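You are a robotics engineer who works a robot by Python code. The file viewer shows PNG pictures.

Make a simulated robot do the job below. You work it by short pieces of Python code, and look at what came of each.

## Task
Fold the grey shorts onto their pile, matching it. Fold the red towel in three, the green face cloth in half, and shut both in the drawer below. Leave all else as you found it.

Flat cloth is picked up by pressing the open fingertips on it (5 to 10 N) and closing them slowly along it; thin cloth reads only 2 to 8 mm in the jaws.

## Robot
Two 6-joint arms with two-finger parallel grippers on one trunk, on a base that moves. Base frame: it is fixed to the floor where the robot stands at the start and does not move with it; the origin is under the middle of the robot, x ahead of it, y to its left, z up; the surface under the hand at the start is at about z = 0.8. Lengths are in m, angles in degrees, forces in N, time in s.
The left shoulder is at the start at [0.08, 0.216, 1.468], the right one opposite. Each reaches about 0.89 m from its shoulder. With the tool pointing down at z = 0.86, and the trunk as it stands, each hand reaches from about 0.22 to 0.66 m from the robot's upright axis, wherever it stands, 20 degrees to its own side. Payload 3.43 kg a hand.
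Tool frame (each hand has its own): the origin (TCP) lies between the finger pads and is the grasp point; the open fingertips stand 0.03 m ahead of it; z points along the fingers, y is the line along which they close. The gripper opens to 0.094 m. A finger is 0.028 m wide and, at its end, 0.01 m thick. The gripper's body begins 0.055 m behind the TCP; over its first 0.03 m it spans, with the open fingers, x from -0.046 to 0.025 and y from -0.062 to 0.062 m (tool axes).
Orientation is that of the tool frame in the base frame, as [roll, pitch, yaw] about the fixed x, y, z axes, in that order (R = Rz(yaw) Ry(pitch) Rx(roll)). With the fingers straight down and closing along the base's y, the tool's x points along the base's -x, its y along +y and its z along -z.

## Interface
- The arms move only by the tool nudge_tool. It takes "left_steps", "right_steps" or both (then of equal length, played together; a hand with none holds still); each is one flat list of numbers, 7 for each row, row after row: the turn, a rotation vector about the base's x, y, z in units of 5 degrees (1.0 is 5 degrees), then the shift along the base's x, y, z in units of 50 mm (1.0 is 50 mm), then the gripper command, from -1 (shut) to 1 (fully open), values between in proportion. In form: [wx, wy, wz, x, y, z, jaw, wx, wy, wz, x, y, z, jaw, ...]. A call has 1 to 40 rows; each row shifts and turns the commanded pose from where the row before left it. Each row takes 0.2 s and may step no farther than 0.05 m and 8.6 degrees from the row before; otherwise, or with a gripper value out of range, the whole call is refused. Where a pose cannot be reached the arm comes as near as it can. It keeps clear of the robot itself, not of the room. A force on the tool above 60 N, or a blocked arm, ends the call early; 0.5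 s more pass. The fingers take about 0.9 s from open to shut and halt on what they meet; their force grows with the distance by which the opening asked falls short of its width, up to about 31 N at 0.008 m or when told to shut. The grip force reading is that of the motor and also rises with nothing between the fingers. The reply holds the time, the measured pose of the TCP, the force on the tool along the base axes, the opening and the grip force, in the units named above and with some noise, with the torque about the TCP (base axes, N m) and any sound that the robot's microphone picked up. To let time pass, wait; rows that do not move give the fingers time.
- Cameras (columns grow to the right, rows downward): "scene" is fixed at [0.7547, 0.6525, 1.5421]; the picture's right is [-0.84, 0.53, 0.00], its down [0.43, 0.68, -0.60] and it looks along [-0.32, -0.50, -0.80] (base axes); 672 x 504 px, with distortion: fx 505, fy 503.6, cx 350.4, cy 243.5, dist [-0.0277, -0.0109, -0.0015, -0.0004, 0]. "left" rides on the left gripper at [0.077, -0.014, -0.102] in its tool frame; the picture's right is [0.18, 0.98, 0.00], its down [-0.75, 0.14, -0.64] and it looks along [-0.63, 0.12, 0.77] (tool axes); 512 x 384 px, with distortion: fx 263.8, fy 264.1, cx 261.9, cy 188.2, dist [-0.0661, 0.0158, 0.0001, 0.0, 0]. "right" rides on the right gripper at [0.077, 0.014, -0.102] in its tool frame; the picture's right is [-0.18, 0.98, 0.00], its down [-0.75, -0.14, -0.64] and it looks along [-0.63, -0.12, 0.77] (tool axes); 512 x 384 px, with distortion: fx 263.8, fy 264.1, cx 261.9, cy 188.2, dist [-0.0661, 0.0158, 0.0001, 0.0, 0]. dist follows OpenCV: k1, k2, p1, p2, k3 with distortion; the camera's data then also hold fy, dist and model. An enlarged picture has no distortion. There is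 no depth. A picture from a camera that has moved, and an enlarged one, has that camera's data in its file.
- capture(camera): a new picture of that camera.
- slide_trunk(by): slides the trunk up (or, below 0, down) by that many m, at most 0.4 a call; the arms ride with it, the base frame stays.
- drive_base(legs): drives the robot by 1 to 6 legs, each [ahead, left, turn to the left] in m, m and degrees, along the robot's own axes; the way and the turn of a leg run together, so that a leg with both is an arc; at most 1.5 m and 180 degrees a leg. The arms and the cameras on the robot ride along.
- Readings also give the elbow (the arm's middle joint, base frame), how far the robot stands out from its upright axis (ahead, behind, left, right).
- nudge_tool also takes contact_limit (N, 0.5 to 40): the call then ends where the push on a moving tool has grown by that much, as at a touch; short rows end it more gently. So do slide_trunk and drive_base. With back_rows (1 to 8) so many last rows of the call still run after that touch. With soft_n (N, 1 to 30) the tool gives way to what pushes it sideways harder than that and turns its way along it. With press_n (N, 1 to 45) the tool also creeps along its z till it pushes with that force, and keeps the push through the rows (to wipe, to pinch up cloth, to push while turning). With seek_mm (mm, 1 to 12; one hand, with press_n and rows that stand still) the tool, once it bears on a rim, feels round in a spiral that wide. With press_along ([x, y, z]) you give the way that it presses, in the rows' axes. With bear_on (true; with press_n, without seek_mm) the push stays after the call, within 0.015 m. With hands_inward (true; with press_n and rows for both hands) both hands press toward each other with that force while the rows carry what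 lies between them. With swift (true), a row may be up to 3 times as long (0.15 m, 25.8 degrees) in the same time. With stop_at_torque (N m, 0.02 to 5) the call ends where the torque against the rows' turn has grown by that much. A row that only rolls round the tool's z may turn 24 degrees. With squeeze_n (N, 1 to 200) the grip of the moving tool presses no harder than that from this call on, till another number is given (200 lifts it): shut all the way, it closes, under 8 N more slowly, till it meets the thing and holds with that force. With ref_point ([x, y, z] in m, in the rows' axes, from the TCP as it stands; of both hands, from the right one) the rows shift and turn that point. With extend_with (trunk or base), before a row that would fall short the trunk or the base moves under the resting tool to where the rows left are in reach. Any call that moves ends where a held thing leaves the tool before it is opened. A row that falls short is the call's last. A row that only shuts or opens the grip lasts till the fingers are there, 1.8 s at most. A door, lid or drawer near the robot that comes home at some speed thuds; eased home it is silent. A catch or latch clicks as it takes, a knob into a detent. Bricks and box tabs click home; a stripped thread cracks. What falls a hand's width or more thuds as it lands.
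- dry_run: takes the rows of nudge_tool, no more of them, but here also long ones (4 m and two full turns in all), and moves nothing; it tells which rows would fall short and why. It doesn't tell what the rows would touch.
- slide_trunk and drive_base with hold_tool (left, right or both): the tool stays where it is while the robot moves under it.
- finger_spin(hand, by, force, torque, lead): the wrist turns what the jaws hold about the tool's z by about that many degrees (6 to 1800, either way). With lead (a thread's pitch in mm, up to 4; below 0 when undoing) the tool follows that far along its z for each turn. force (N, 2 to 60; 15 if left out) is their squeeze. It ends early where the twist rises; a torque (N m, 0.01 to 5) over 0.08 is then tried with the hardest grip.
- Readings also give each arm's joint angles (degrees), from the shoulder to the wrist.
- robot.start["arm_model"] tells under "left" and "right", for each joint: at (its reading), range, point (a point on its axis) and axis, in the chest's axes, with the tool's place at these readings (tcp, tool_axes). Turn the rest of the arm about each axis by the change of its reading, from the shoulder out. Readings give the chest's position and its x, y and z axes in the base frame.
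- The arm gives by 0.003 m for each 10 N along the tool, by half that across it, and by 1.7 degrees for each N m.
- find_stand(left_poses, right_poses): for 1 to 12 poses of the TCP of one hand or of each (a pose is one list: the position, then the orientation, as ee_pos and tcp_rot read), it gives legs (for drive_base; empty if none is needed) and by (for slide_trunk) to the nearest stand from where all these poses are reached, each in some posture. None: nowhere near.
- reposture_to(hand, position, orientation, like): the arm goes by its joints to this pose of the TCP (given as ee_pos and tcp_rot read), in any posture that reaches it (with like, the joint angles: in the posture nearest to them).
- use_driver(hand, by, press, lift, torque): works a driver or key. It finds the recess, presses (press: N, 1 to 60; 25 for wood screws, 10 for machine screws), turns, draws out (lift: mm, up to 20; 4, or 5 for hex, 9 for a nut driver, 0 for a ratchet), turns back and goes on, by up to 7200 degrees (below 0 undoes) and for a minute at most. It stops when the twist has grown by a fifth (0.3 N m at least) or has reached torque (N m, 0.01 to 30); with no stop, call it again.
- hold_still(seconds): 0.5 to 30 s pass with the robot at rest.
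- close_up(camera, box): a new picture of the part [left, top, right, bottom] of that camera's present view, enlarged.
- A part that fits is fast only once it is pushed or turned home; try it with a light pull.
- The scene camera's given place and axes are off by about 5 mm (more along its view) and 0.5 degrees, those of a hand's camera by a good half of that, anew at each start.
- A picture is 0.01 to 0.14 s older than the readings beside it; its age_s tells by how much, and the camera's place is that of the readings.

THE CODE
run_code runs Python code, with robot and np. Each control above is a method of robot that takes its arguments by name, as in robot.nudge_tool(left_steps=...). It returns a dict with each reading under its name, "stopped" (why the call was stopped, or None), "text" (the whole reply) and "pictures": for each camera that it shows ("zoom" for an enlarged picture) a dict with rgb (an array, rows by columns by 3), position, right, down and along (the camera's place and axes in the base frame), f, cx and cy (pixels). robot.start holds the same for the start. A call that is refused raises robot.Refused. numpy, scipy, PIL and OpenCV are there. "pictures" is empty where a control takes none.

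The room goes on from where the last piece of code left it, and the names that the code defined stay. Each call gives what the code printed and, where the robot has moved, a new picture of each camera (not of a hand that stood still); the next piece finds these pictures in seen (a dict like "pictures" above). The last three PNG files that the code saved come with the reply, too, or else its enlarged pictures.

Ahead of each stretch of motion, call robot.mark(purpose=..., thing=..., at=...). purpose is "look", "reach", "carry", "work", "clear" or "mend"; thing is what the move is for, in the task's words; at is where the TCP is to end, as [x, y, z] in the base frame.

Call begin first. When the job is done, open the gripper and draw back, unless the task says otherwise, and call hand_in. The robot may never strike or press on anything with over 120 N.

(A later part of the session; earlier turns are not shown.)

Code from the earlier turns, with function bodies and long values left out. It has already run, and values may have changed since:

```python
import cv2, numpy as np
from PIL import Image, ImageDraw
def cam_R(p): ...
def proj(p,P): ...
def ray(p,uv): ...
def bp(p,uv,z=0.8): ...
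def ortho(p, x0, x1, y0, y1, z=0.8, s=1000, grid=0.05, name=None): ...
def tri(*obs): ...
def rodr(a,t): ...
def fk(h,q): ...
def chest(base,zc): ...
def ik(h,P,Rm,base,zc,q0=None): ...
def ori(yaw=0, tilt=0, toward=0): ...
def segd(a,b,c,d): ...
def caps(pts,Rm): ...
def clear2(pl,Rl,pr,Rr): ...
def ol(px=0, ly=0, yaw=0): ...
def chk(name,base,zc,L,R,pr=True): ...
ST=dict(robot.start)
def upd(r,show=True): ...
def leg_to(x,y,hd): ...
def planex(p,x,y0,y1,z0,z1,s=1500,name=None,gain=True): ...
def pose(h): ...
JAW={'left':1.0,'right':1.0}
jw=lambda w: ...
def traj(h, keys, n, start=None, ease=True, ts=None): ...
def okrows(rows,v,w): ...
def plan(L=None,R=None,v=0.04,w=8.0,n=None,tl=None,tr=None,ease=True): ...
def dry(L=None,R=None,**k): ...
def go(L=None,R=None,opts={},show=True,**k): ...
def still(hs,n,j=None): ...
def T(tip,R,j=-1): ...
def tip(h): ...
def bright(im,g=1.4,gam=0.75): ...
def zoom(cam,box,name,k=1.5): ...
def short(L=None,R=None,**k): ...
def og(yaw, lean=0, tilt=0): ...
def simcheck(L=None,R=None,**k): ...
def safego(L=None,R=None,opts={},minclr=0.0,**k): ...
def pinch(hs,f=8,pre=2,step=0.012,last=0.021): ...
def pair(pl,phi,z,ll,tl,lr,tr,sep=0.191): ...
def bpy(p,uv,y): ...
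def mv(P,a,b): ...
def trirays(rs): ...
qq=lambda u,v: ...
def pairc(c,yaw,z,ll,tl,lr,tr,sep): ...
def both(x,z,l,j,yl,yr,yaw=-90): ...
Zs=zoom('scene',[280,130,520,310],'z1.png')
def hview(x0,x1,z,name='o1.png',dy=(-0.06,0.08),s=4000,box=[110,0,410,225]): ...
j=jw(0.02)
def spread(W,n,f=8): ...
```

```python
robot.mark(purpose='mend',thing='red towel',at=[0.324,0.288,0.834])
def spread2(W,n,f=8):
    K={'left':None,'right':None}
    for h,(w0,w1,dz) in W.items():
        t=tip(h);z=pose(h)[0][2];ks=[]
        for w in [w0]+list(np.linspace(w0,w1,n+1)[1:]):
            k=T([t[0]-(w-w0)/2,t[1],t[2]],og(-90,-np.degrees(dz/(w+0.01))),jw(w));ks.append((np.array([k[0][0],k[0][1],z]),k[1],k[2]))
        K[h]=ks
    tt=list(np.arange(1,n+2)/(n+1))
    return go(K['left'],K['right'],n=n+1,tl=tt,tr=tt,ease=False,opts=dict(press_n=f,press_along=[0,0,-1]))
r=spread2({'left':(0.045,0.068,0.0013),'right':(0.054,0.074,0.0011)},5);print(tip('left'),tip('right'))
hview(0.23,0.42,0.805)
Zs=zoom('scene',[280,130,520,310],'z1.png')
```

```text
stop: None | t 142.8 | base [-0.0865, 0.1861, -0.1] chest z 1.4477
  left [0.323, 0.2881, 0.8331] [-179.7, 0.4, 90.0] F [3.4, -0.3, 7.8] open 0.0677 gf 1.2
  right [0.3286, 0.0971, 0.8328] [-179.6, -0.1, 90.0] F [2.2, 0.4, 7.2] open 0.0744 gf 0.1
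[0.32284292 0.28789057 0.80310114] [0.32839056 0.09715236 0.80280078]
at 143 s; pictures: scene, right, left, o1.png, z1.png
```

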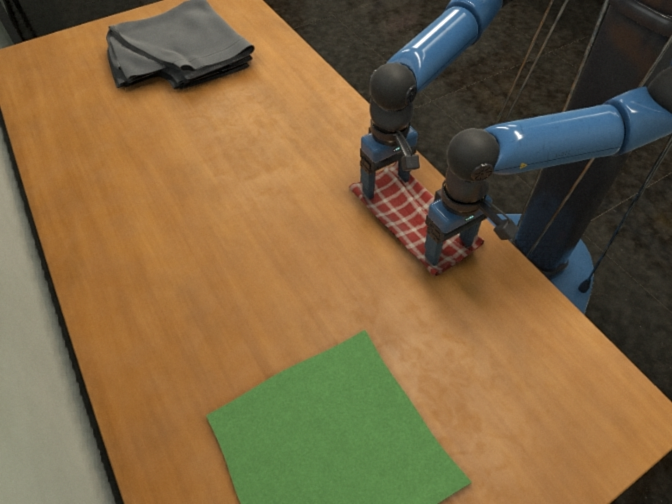

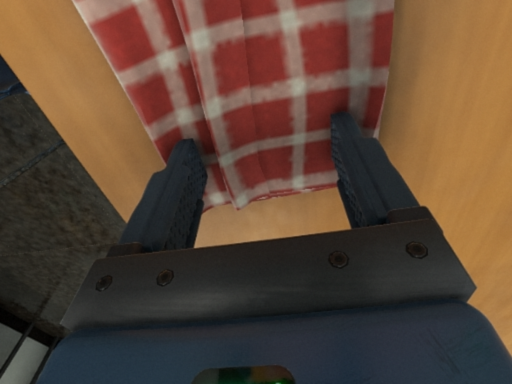

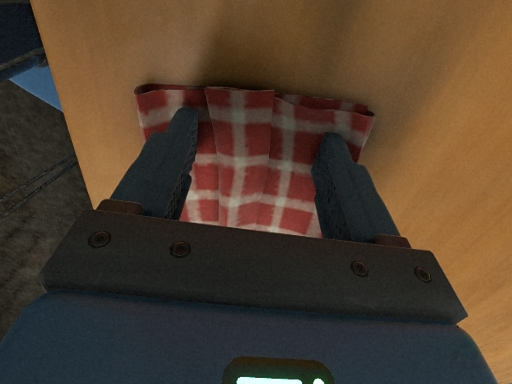

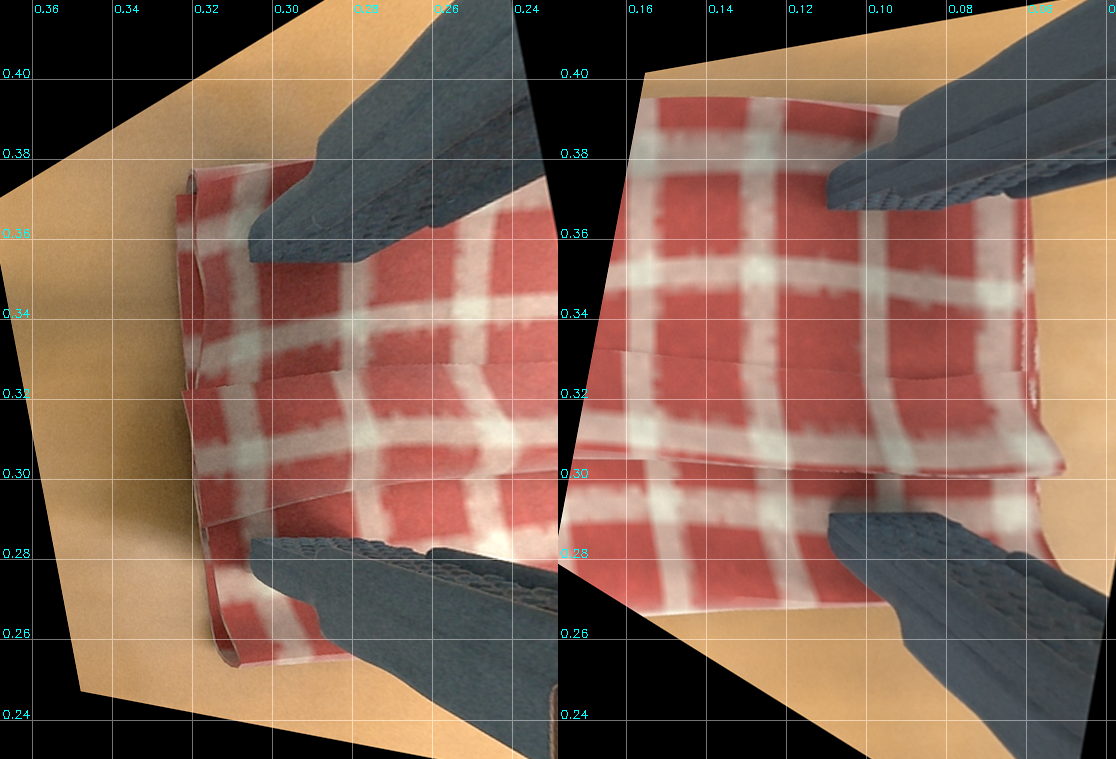

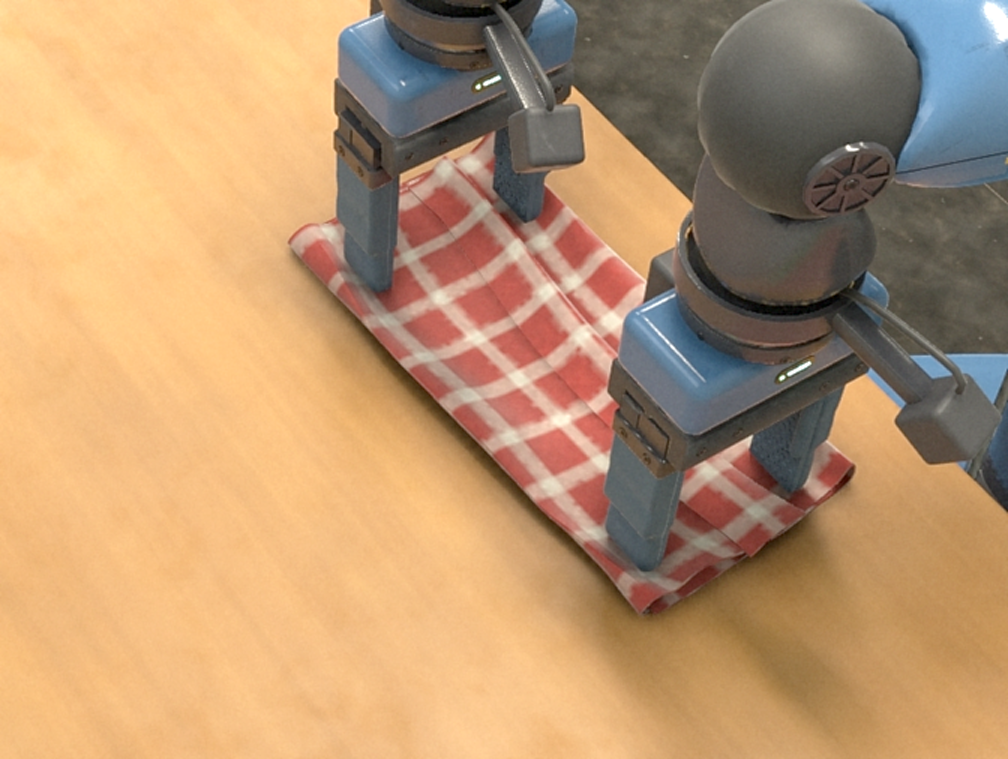

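```python
zoom('left',[185,65,305,135],'z1.png',k=2);zoom('right',[195,150,300,225],'z2.png',k=2);zoom('scene',[420,225,490,285],'z3.png',k=1.5);
```

```text
at 143 s; pictures: z1.png, z2.png, z3.png
```

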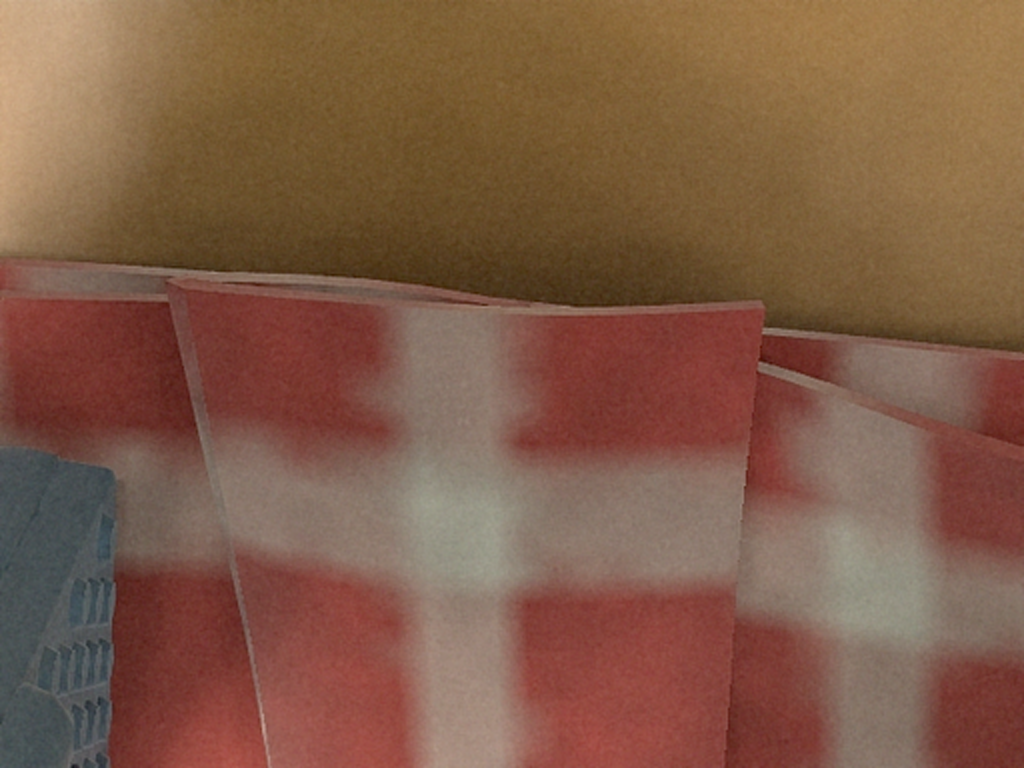

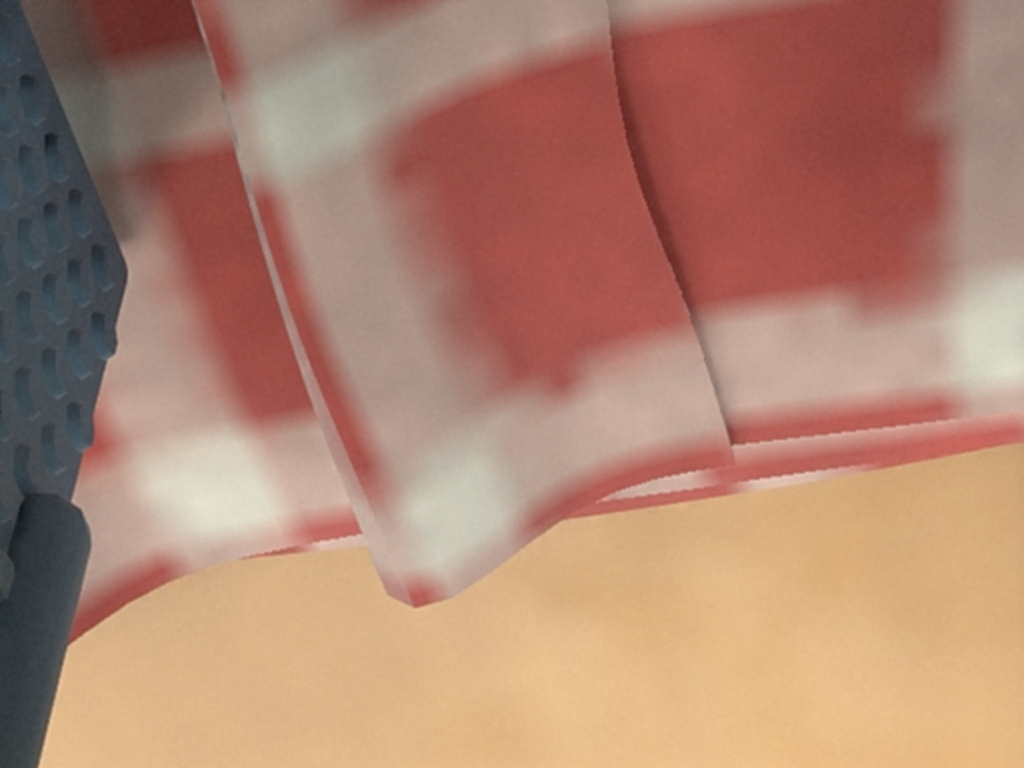

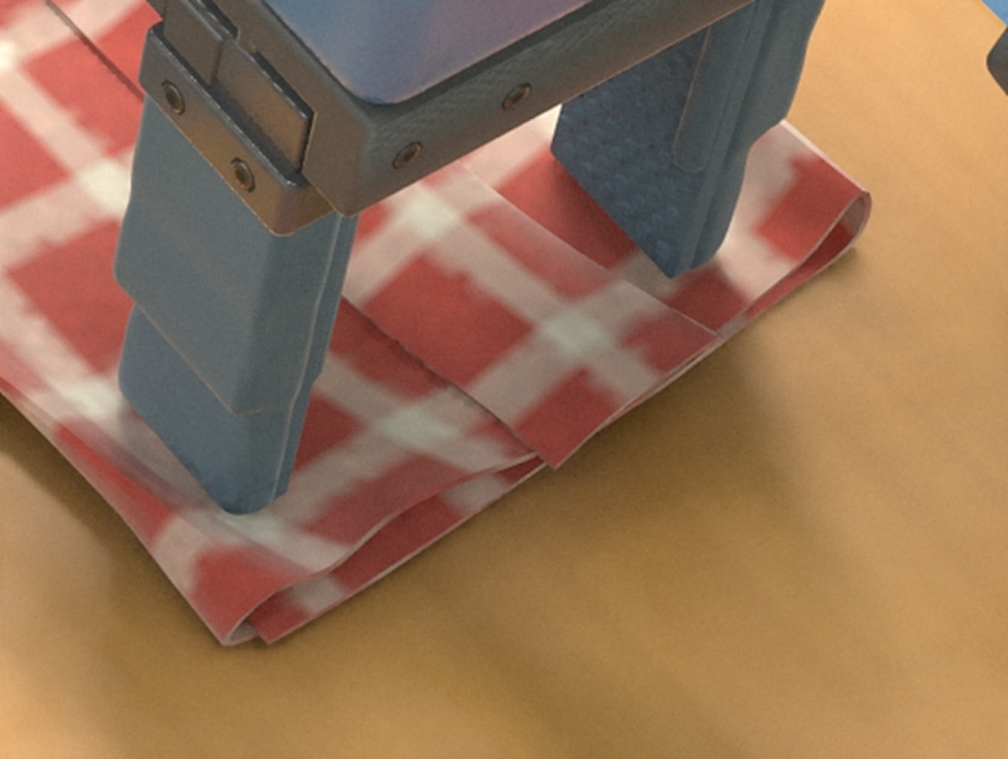

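```python
B=(0.005,0.44,0)
for zc in (1.33,1.31): chk('pinch',B,zc,T([0.674,0.59,0.801],og(-90))[:2],T([0.674,0.366,0.801],og(-90))[:2])
robot.mark(purpose='clear',thing='red towel',at=[0.33,0.097,0.90])
tl_,tr_=tip('left'),tip('right')
go([T([tl_[0],tl_[1],0.83],og(-90),JAW['left']),T([0.36,0.30,0.885],og(-90),jw(0.06))],[T([tr_[0],tr_[1],0.83],og(-90),JAW['right']),T([0.36,0.10,0.885],og(-90),jw(0.06))])
Zs=zoom('scene',[280,130,520,310],'z1.png')
robot.mark(purpose='reach',thing='green face cloth',at=[0.674,0.366,0.87])
r=upd(robot.drive_base(legs=[leg_to(0.005,0.44,0)]))
```

```text
pinch  eL 0.000 eR 0.000 clr 0.062 [ -6.  44.  42.   0. -86. -84.] [-14.  49.  32.  -0. -81. 104.] elb z 1.10 1.12
pinch  eL 0.000 eR 0.000 clr 0.062 [ -6.  43.  47.   0. -90. -84.] [-14.  47.  39.  -0. -87. 104.] elb z 1.07 1.09
stop: None | t 144.6 | base [-0.0866, 0.1861, -0.1] chest z 1.4477
  left [0.3589, 0.3001, 0.9109] [-179.1, -0.2, 90.0] F [0.6, -0.5, -0.3] open 0.0595 gf 0.0
  right [0.3591, 0.0998, 0.9122] [-179.6, 0.2, 90.0] F [-0.1, -0.5, 0.8] open 0.06 gf 0.1
stop: None | t 146.7 | base [0.0105, 0.4396, -0.4] chest z 1.4477
  left [0.4515, 0.5478, 0.9117] [-179.2, -0.4, 90.0] F [0.6, 0.3, 1.3] open 0.0595 gf 0.0
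  right [0.4513, 0.3474, 0.9122] [-179.6, 0.1, 90.0] F [1.5, 0.3, 1.1] open 0.06 gf 0.0
at 147 s; pictures: scene, right, left, z1.png
```

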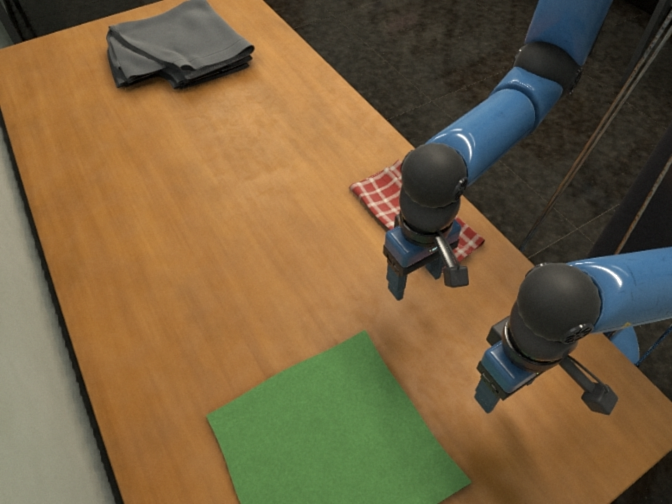

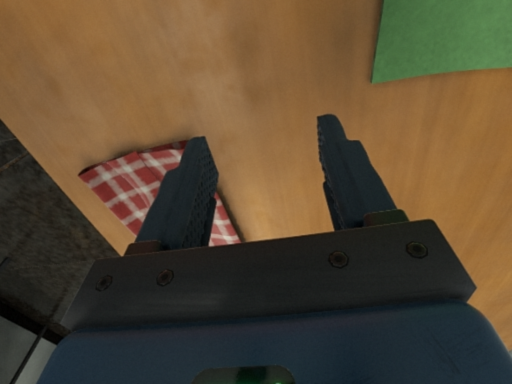

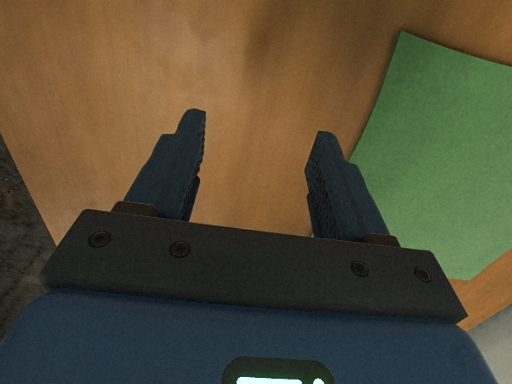

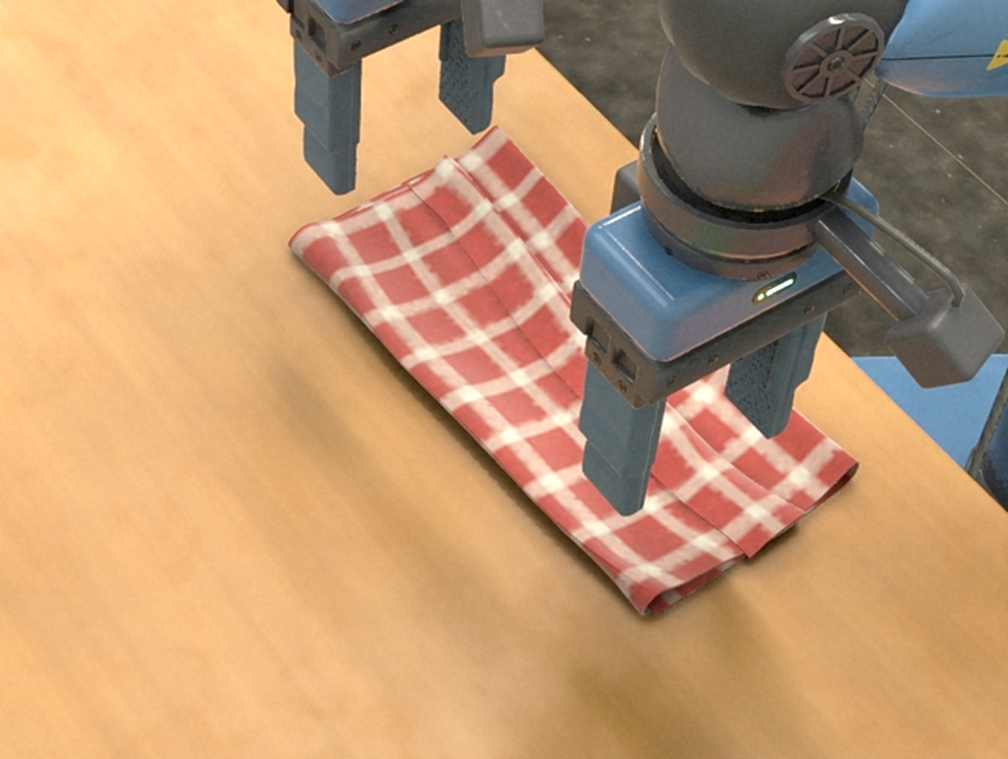

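```python
j=jw(0.05)
a,b=both(0.674,0.97,0,j,0.590,0.365)
robot.mark(purpose='reach',thing='green face cloth',at=[0.674,0.365,0.875])
r=safego([a],[b])
if r:
    H={h:robot.capture(camera=h)['pictures'][h] for h in('left','right')}
    upd(robot.slide_trunk(by=-0.125))
    H2={h:robot.capture(camera=h)['pictures'][h] for h in('left','right')}
    Image.fromarray(np.hstack([ortho(H[h],0.5,0.85,0.3,0.66,z=0.802,s=1800,grid=0.05)[:,:640] for h in H])).save('o1.png')
    Image.fromarray(np.hstack([ortho(H2[h],0.5,0.85,0.3,0.66,z=0.802,s=1800,grid=0.05)[:,:640] for h in H])).save('o2.png')
```

```text
n 8 min clr 0.039 (row 1) max err L 0.000 R 0.000 min elbow z 1.09 | dry: every row is in reach
stop: None | t 149.1 | base [0.0104, 0.4397, -0.3] chest z 1.4477
  left [0.675, 0.593, 0.9995] [-179.8, 0.1, 90.0] F [0.8, 0.0, 0.6] open 0.0506 gf 0.0
  right [0.6744, 0.368, 1.0001] [180.0, 0.0, 90.0] F [0.9, -0.7, -0.4] open 0.0502 gf 0.1
stop: None | t 151.2 | base [0.0105, 0.4397, -0.3] chest z 1.323
  left [0.6748, 0.5932, 0.8745] [-179.8, 0.1, 90.0] F [0.1, 0.9, 0.5] open 0.0506 gf 0.1
  right [0.6754, 0.3678, 0.8759] [180.0, 0.0, 90.0] F [1.5, -1.4, 1.3] open 0.0502 gf 0.1
at 151 s; pictures: scene, right, left, o1.png, o2.png
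```

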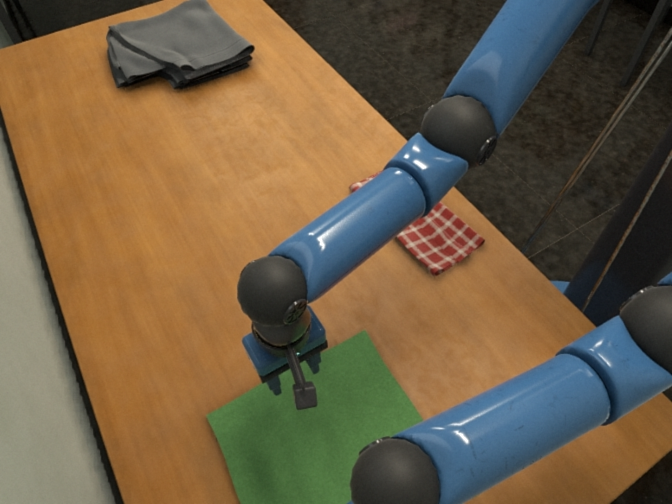

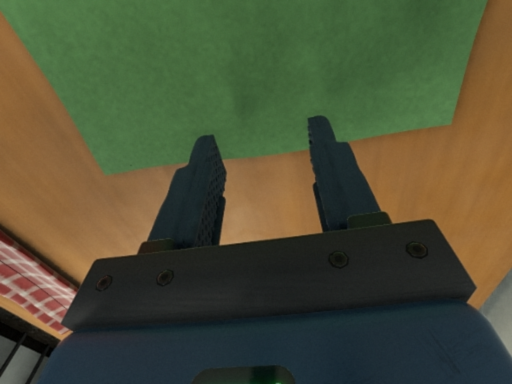

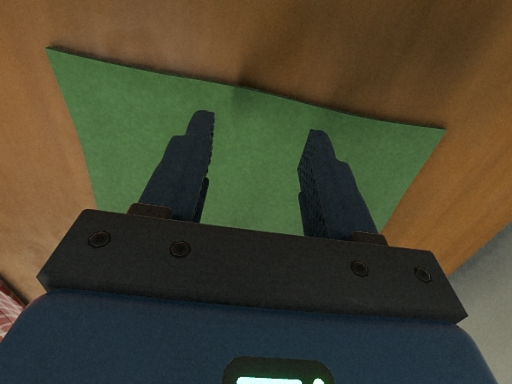

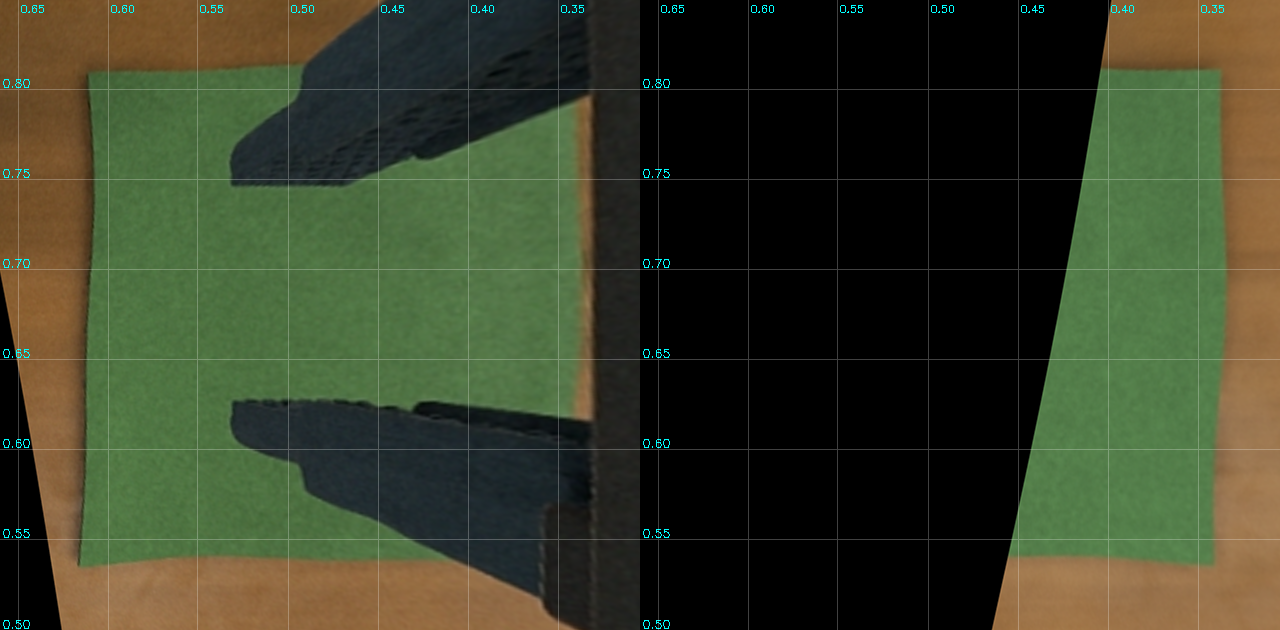

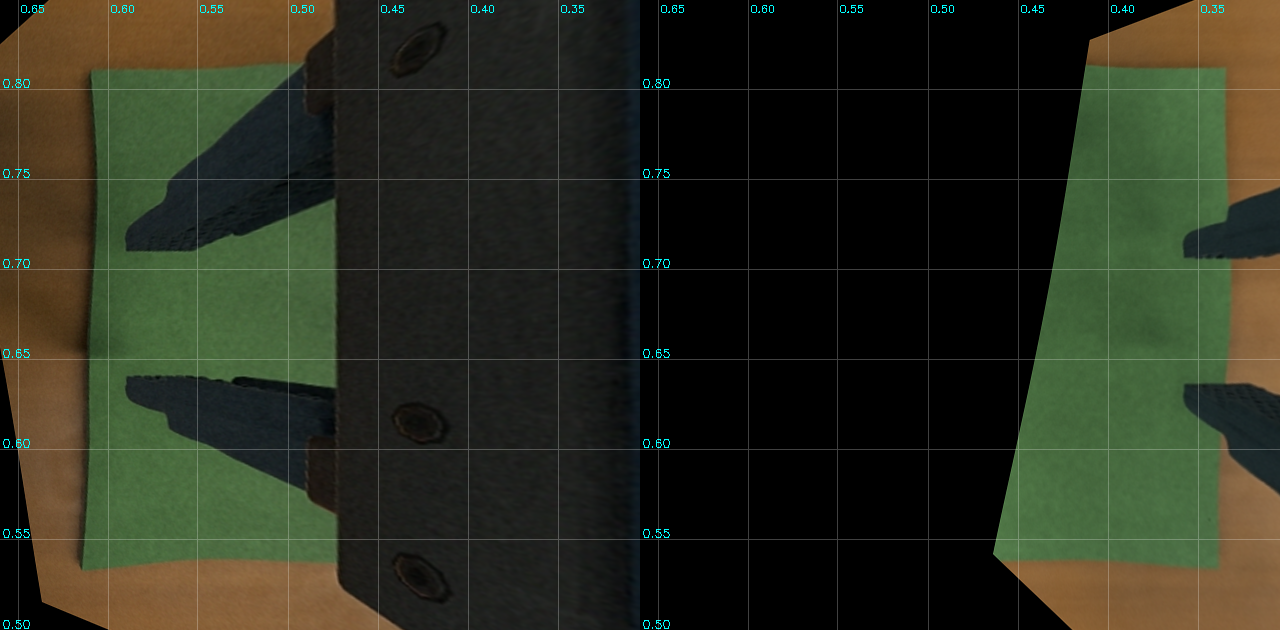

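```python
robot.mark(purpose='reach',thing='green face cloth',at=[0.674,0.358,0.832])
a,b=both(0.674,0.806,0,j,0.584,0.358);go([a],[b],n=3)
robot.mark(purpose='work',thing='green face cloth',at=[0.674,0.358,0.832])
r=pinch(['left','right'],f=7,pre=6,step=0.01)
print(tip('left'),tip('right'))
H2={h:robot.capture(camera=h)['pictures'][h] for h in('left','right')}
Image.fromarray(np.hstack([ortho(H2[h],0.5,0.85,0.3,0.66,z=0.802,s=1800,grid=0.05)[:,:640] for h in H])).save('o2.png')
```

```text
stop: None | t 152.9 | base [0.0105, 0.4397, -0.3] chest z 1.323
  left [0.6741, 0.5841, 0.8353] [179.9, 0.4, 90.0] F [0.6, -0.3, 1.4] open 0.0466 gf 0.0
  right [0.6732, 0.3574, 0.8354] [180.0, 0.0, 90.0] F [1.8, 1.3, 0.4] open 0.0502 gf 0.1
stop: None | t 160.4 | base [0.0105, 0.4397, -0.3] chest z 1.323
  left [0.6727, 0.5837, 0.8334] [179.7, -0.1, 90.0] F [-1.0, -0.3, 7.1] open 0.0048 gf 30.9
  right [0.6735, 0.3584, 0.8336] [179.9, 0.1, 90.0] F [0.3, -0.1, 6.9] open 0.007 gf 14.5
[0.67285708 0.58375236 0.80340046] [0.67355236 0.35834764 0.80360009]
at 160 s; pictures: scene, right, left, o2.png
```

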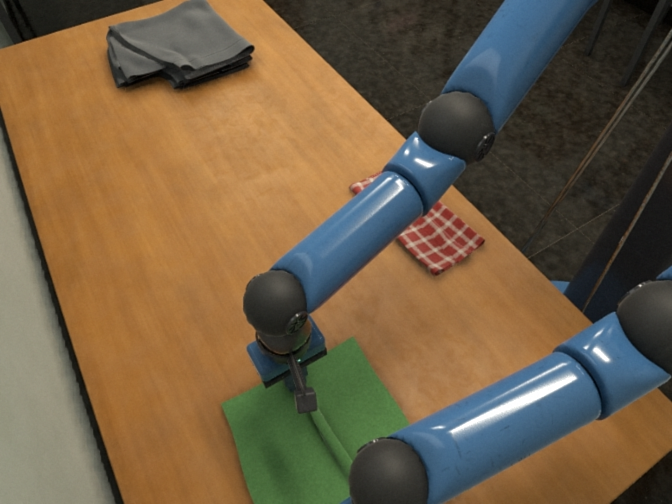

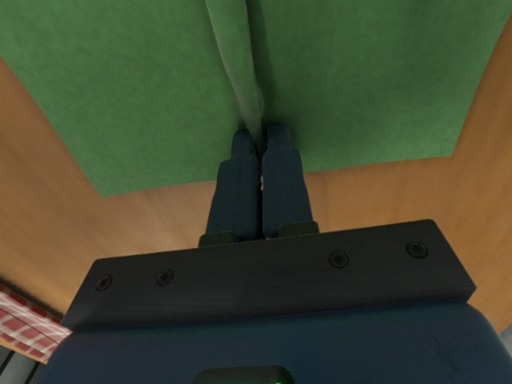

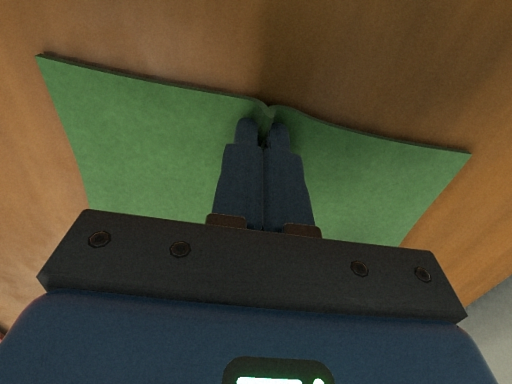

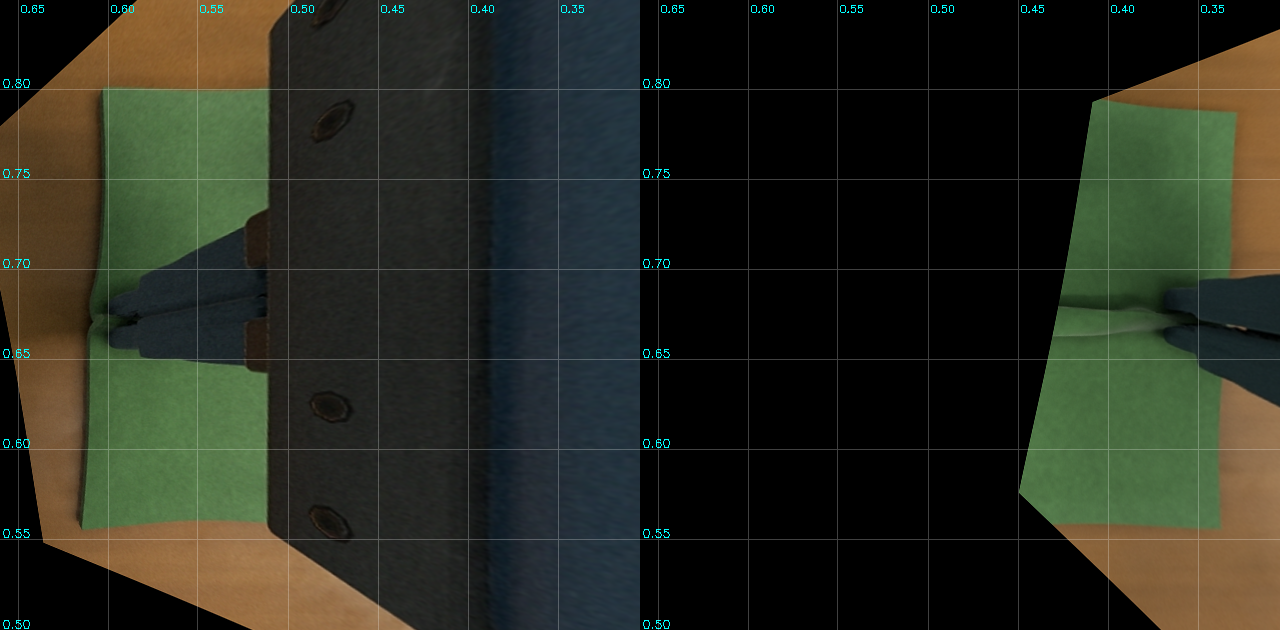

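```python
robot.mark(purpose='work',thing='green face cloth',at=[0.67,0.358,0.98])
ks=[both(0.674,0.87,9,-1,0.5837,0.3584),both(0.682,0.955,26,-1,0.583,0.359)]
r=safego([k[0] for k in ks],[k[1] for k in ks],v=0.03)
if r and not r['stopped']:
    robot.mark(purpose='work',thing='green face cloth',at=[0.395,0.358,0.98])
    r=upd(robot.drive_base(legs=[leg_to(-0.265,0.44,0)]));print(tip('left'),tip('right'))
    Zs=zoom('scene',[380,230,672,480],'z1.png')
```

```text
n 7 min clr 0.062 (row 7) max err L 0.000 R 0.000 min elbow z 1.02 | dry: every row is in reach
stop: None | t 162.6 | base [0.0105, 0.4397, -0.3] chest z 1.323
  left [0.6696, 0.5834, 0.9782] [154.4, 0.1, 89.8] F [1.0, -0.8, -0.9] open 0.0043 gf 30.9
  right [0.6681, 0.3585, 0.9766] [154.2, -0.1, 89.9] F [2.6, -2.9, -2.6] open 0.0048 gf 31.1
stop: None | t 165.5 | base [-0.2642, 0.4364, 0.2] chest z 1.323
  left [0.3965, 0.5842, 0.9784] [154.4, 0.1, 89.9] F [0.6, -1.3, 0.3] open 0.0043 gf 30.8
  right [0.3952, 0.3594, 0.9767] [154.1, -0.1, 90.0] F [2.6, -2.2, -2.1] open 0.0048 gf 31.4
[0.40946247 0.58413016 0.95134507] [0.40830405 0.3594471  0.94971331]
at 167 s; pictures: scene, right, left, z1.png
```

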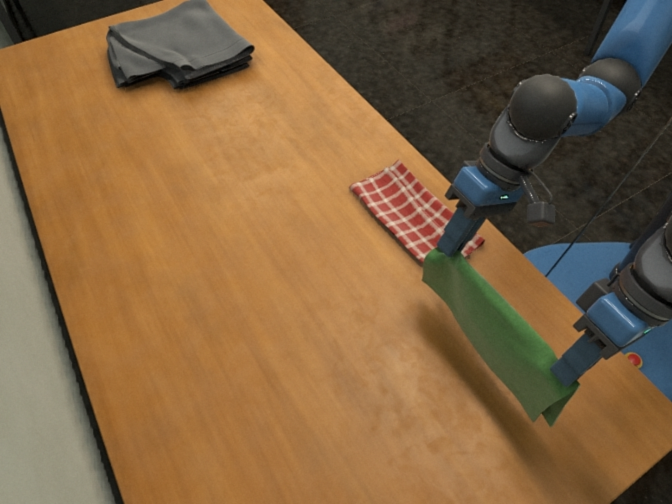

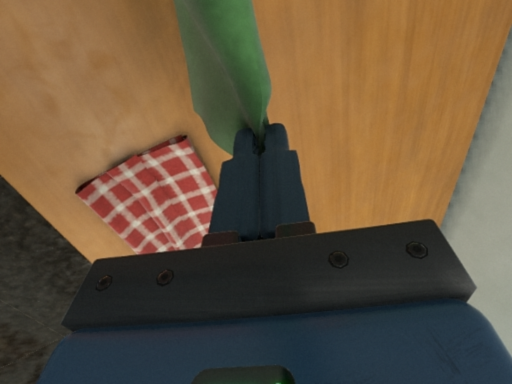

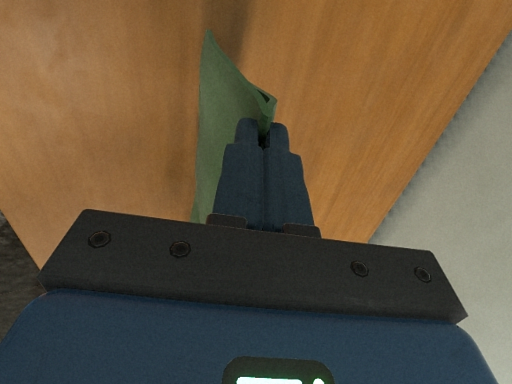

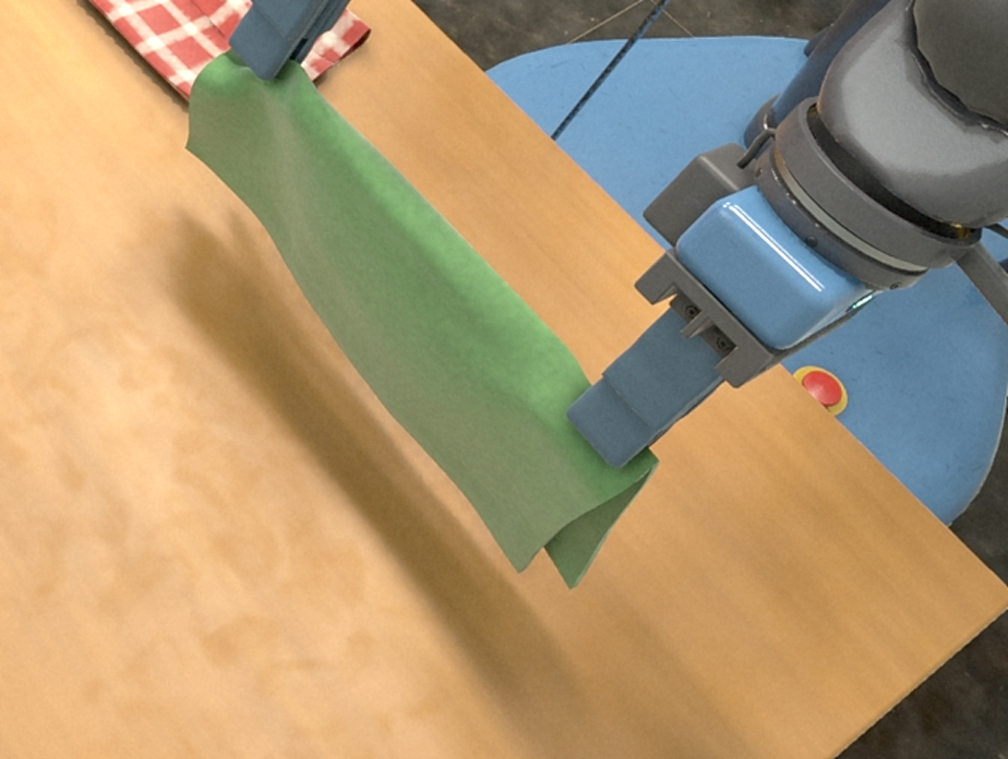

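```python
sepg=0.224
ks=[both(x,z,l,-1,y+sepg/2,y-sepg/2) for x,z,l,y in [(0.412,0.932,27,0.495),(0.365,0.905,30,0.50),(0.318,0.866,34,0.50),(0.278,0.822,38,0.50)]]
Lk=[k[0] for k in ks];Rk=[k[1] for k in ks]
robot.mark(purpose='work',thing='green face cloth',at=list(map(float,Rk[-1][0])))
r=safego(Lk,Rk,v=0.022)
if r:
    Zs=zoom('scene',[380,230,672,480],'z1.png')
    ortho(Zs,0.2,0.48,0.3,0.7,z=0.806,s=2200,grid=0.05,name='o1.png')
```

```text
n 14 min clr 0.062 (row 2) max err L 0.000 R 0.000 min elbow z 0.96 | dry: every row is in reach
stop: None | t 170.5 | base [-0.264, 0.4364, 0.2] chest z 1.323
  left [0.2592, 0.612, 0.8459] [141.8, 0.2, 89.9] F [1.4, -1.1, 1.2] open 0.0043 gf 31.0
  right [0.2598, 0.3879, 0.8459] [142.3, 0.0, 89.8] F [2.7, -3.3, -1.1] open 0.0046 gf 31.0
at 170 s; pictures: scene, right, left, z1.png, o1.png
```

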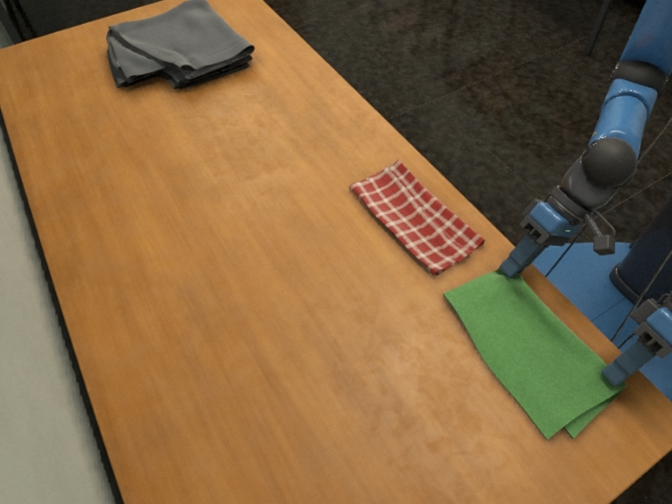

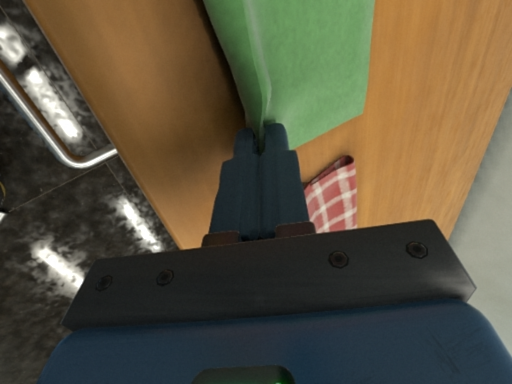

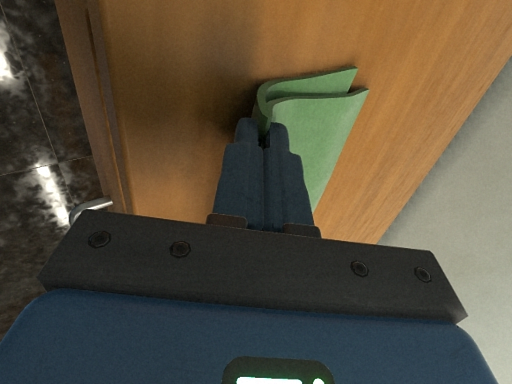

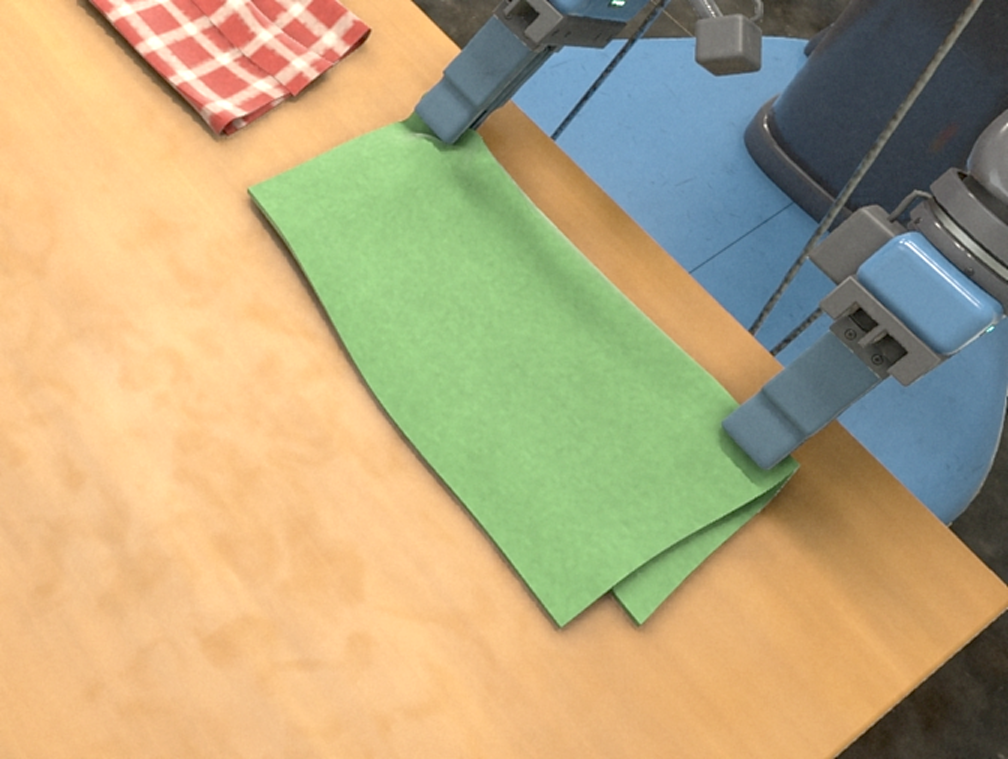

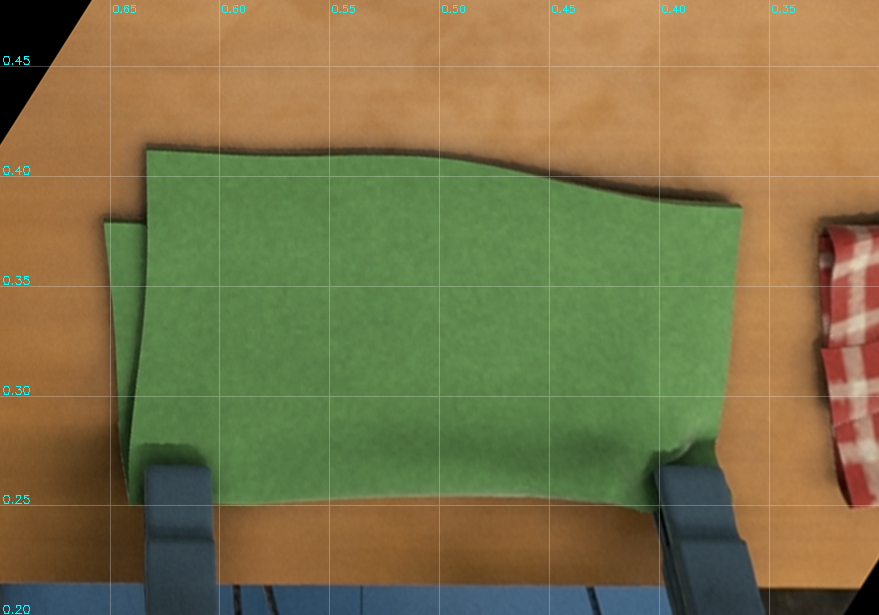

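```python
j=jw(0.03)
Lk=[T([0.276,0.612,0.827],og(-90,38),j),T([0.250,0.612,0.848],og(-90,32),j),T([0.30,0.612,0.89],og(-65,18),jw(0.042)),T([0.375,0.605,0.875],og(-20,4),jw(0.042)),T([0.397,0.60,0.842],og(0),jw(0.042))]
robot.mark(purpose='mend',thing='green face cloth',at=list(map(float,Lk[-1][0])))
r=safego(Lk,None,tl=[0.1,0.25,0.5,0.82,1],ease=False,n=16)
if r:
    p=robot.capture(camera='left')['pictures']['left'];ortho(p,0.28,0.46,0.46,0.70,z=0.804,s=3500,grid=0.02,name='o2.png')
    Zs=zoom('scene',[380,230,672,480],'z1.png')
    ortho(Zs,0.2,0.48,0.3,0.7,z=0.806,s=2200,grid=0.05,name='o1.png')
```

```text
n 19 min clr 0.061 (row 6) max err L 0.000 R 0.000 min elbow z 0.96 | dry: every row is in reach
stop: None | t 175.2 | base [-0.264, 0.4364, 0.2] chest z 1.323
  left [0.3979, 0.6001, 0.8719] [-180.0, -0.1, -179.9] F [0.0, -0.8, 2.2] open 0.0422 gf 0.1
  right [0.2603, 0.3879, 0.846] [142.4, 0.0, 89.8] F [2.6, -3.2, -1.0] open 0.0046 gf 31.0
at 175 s; pictures: scene, left, o2.png, z1.png, o1.png
```

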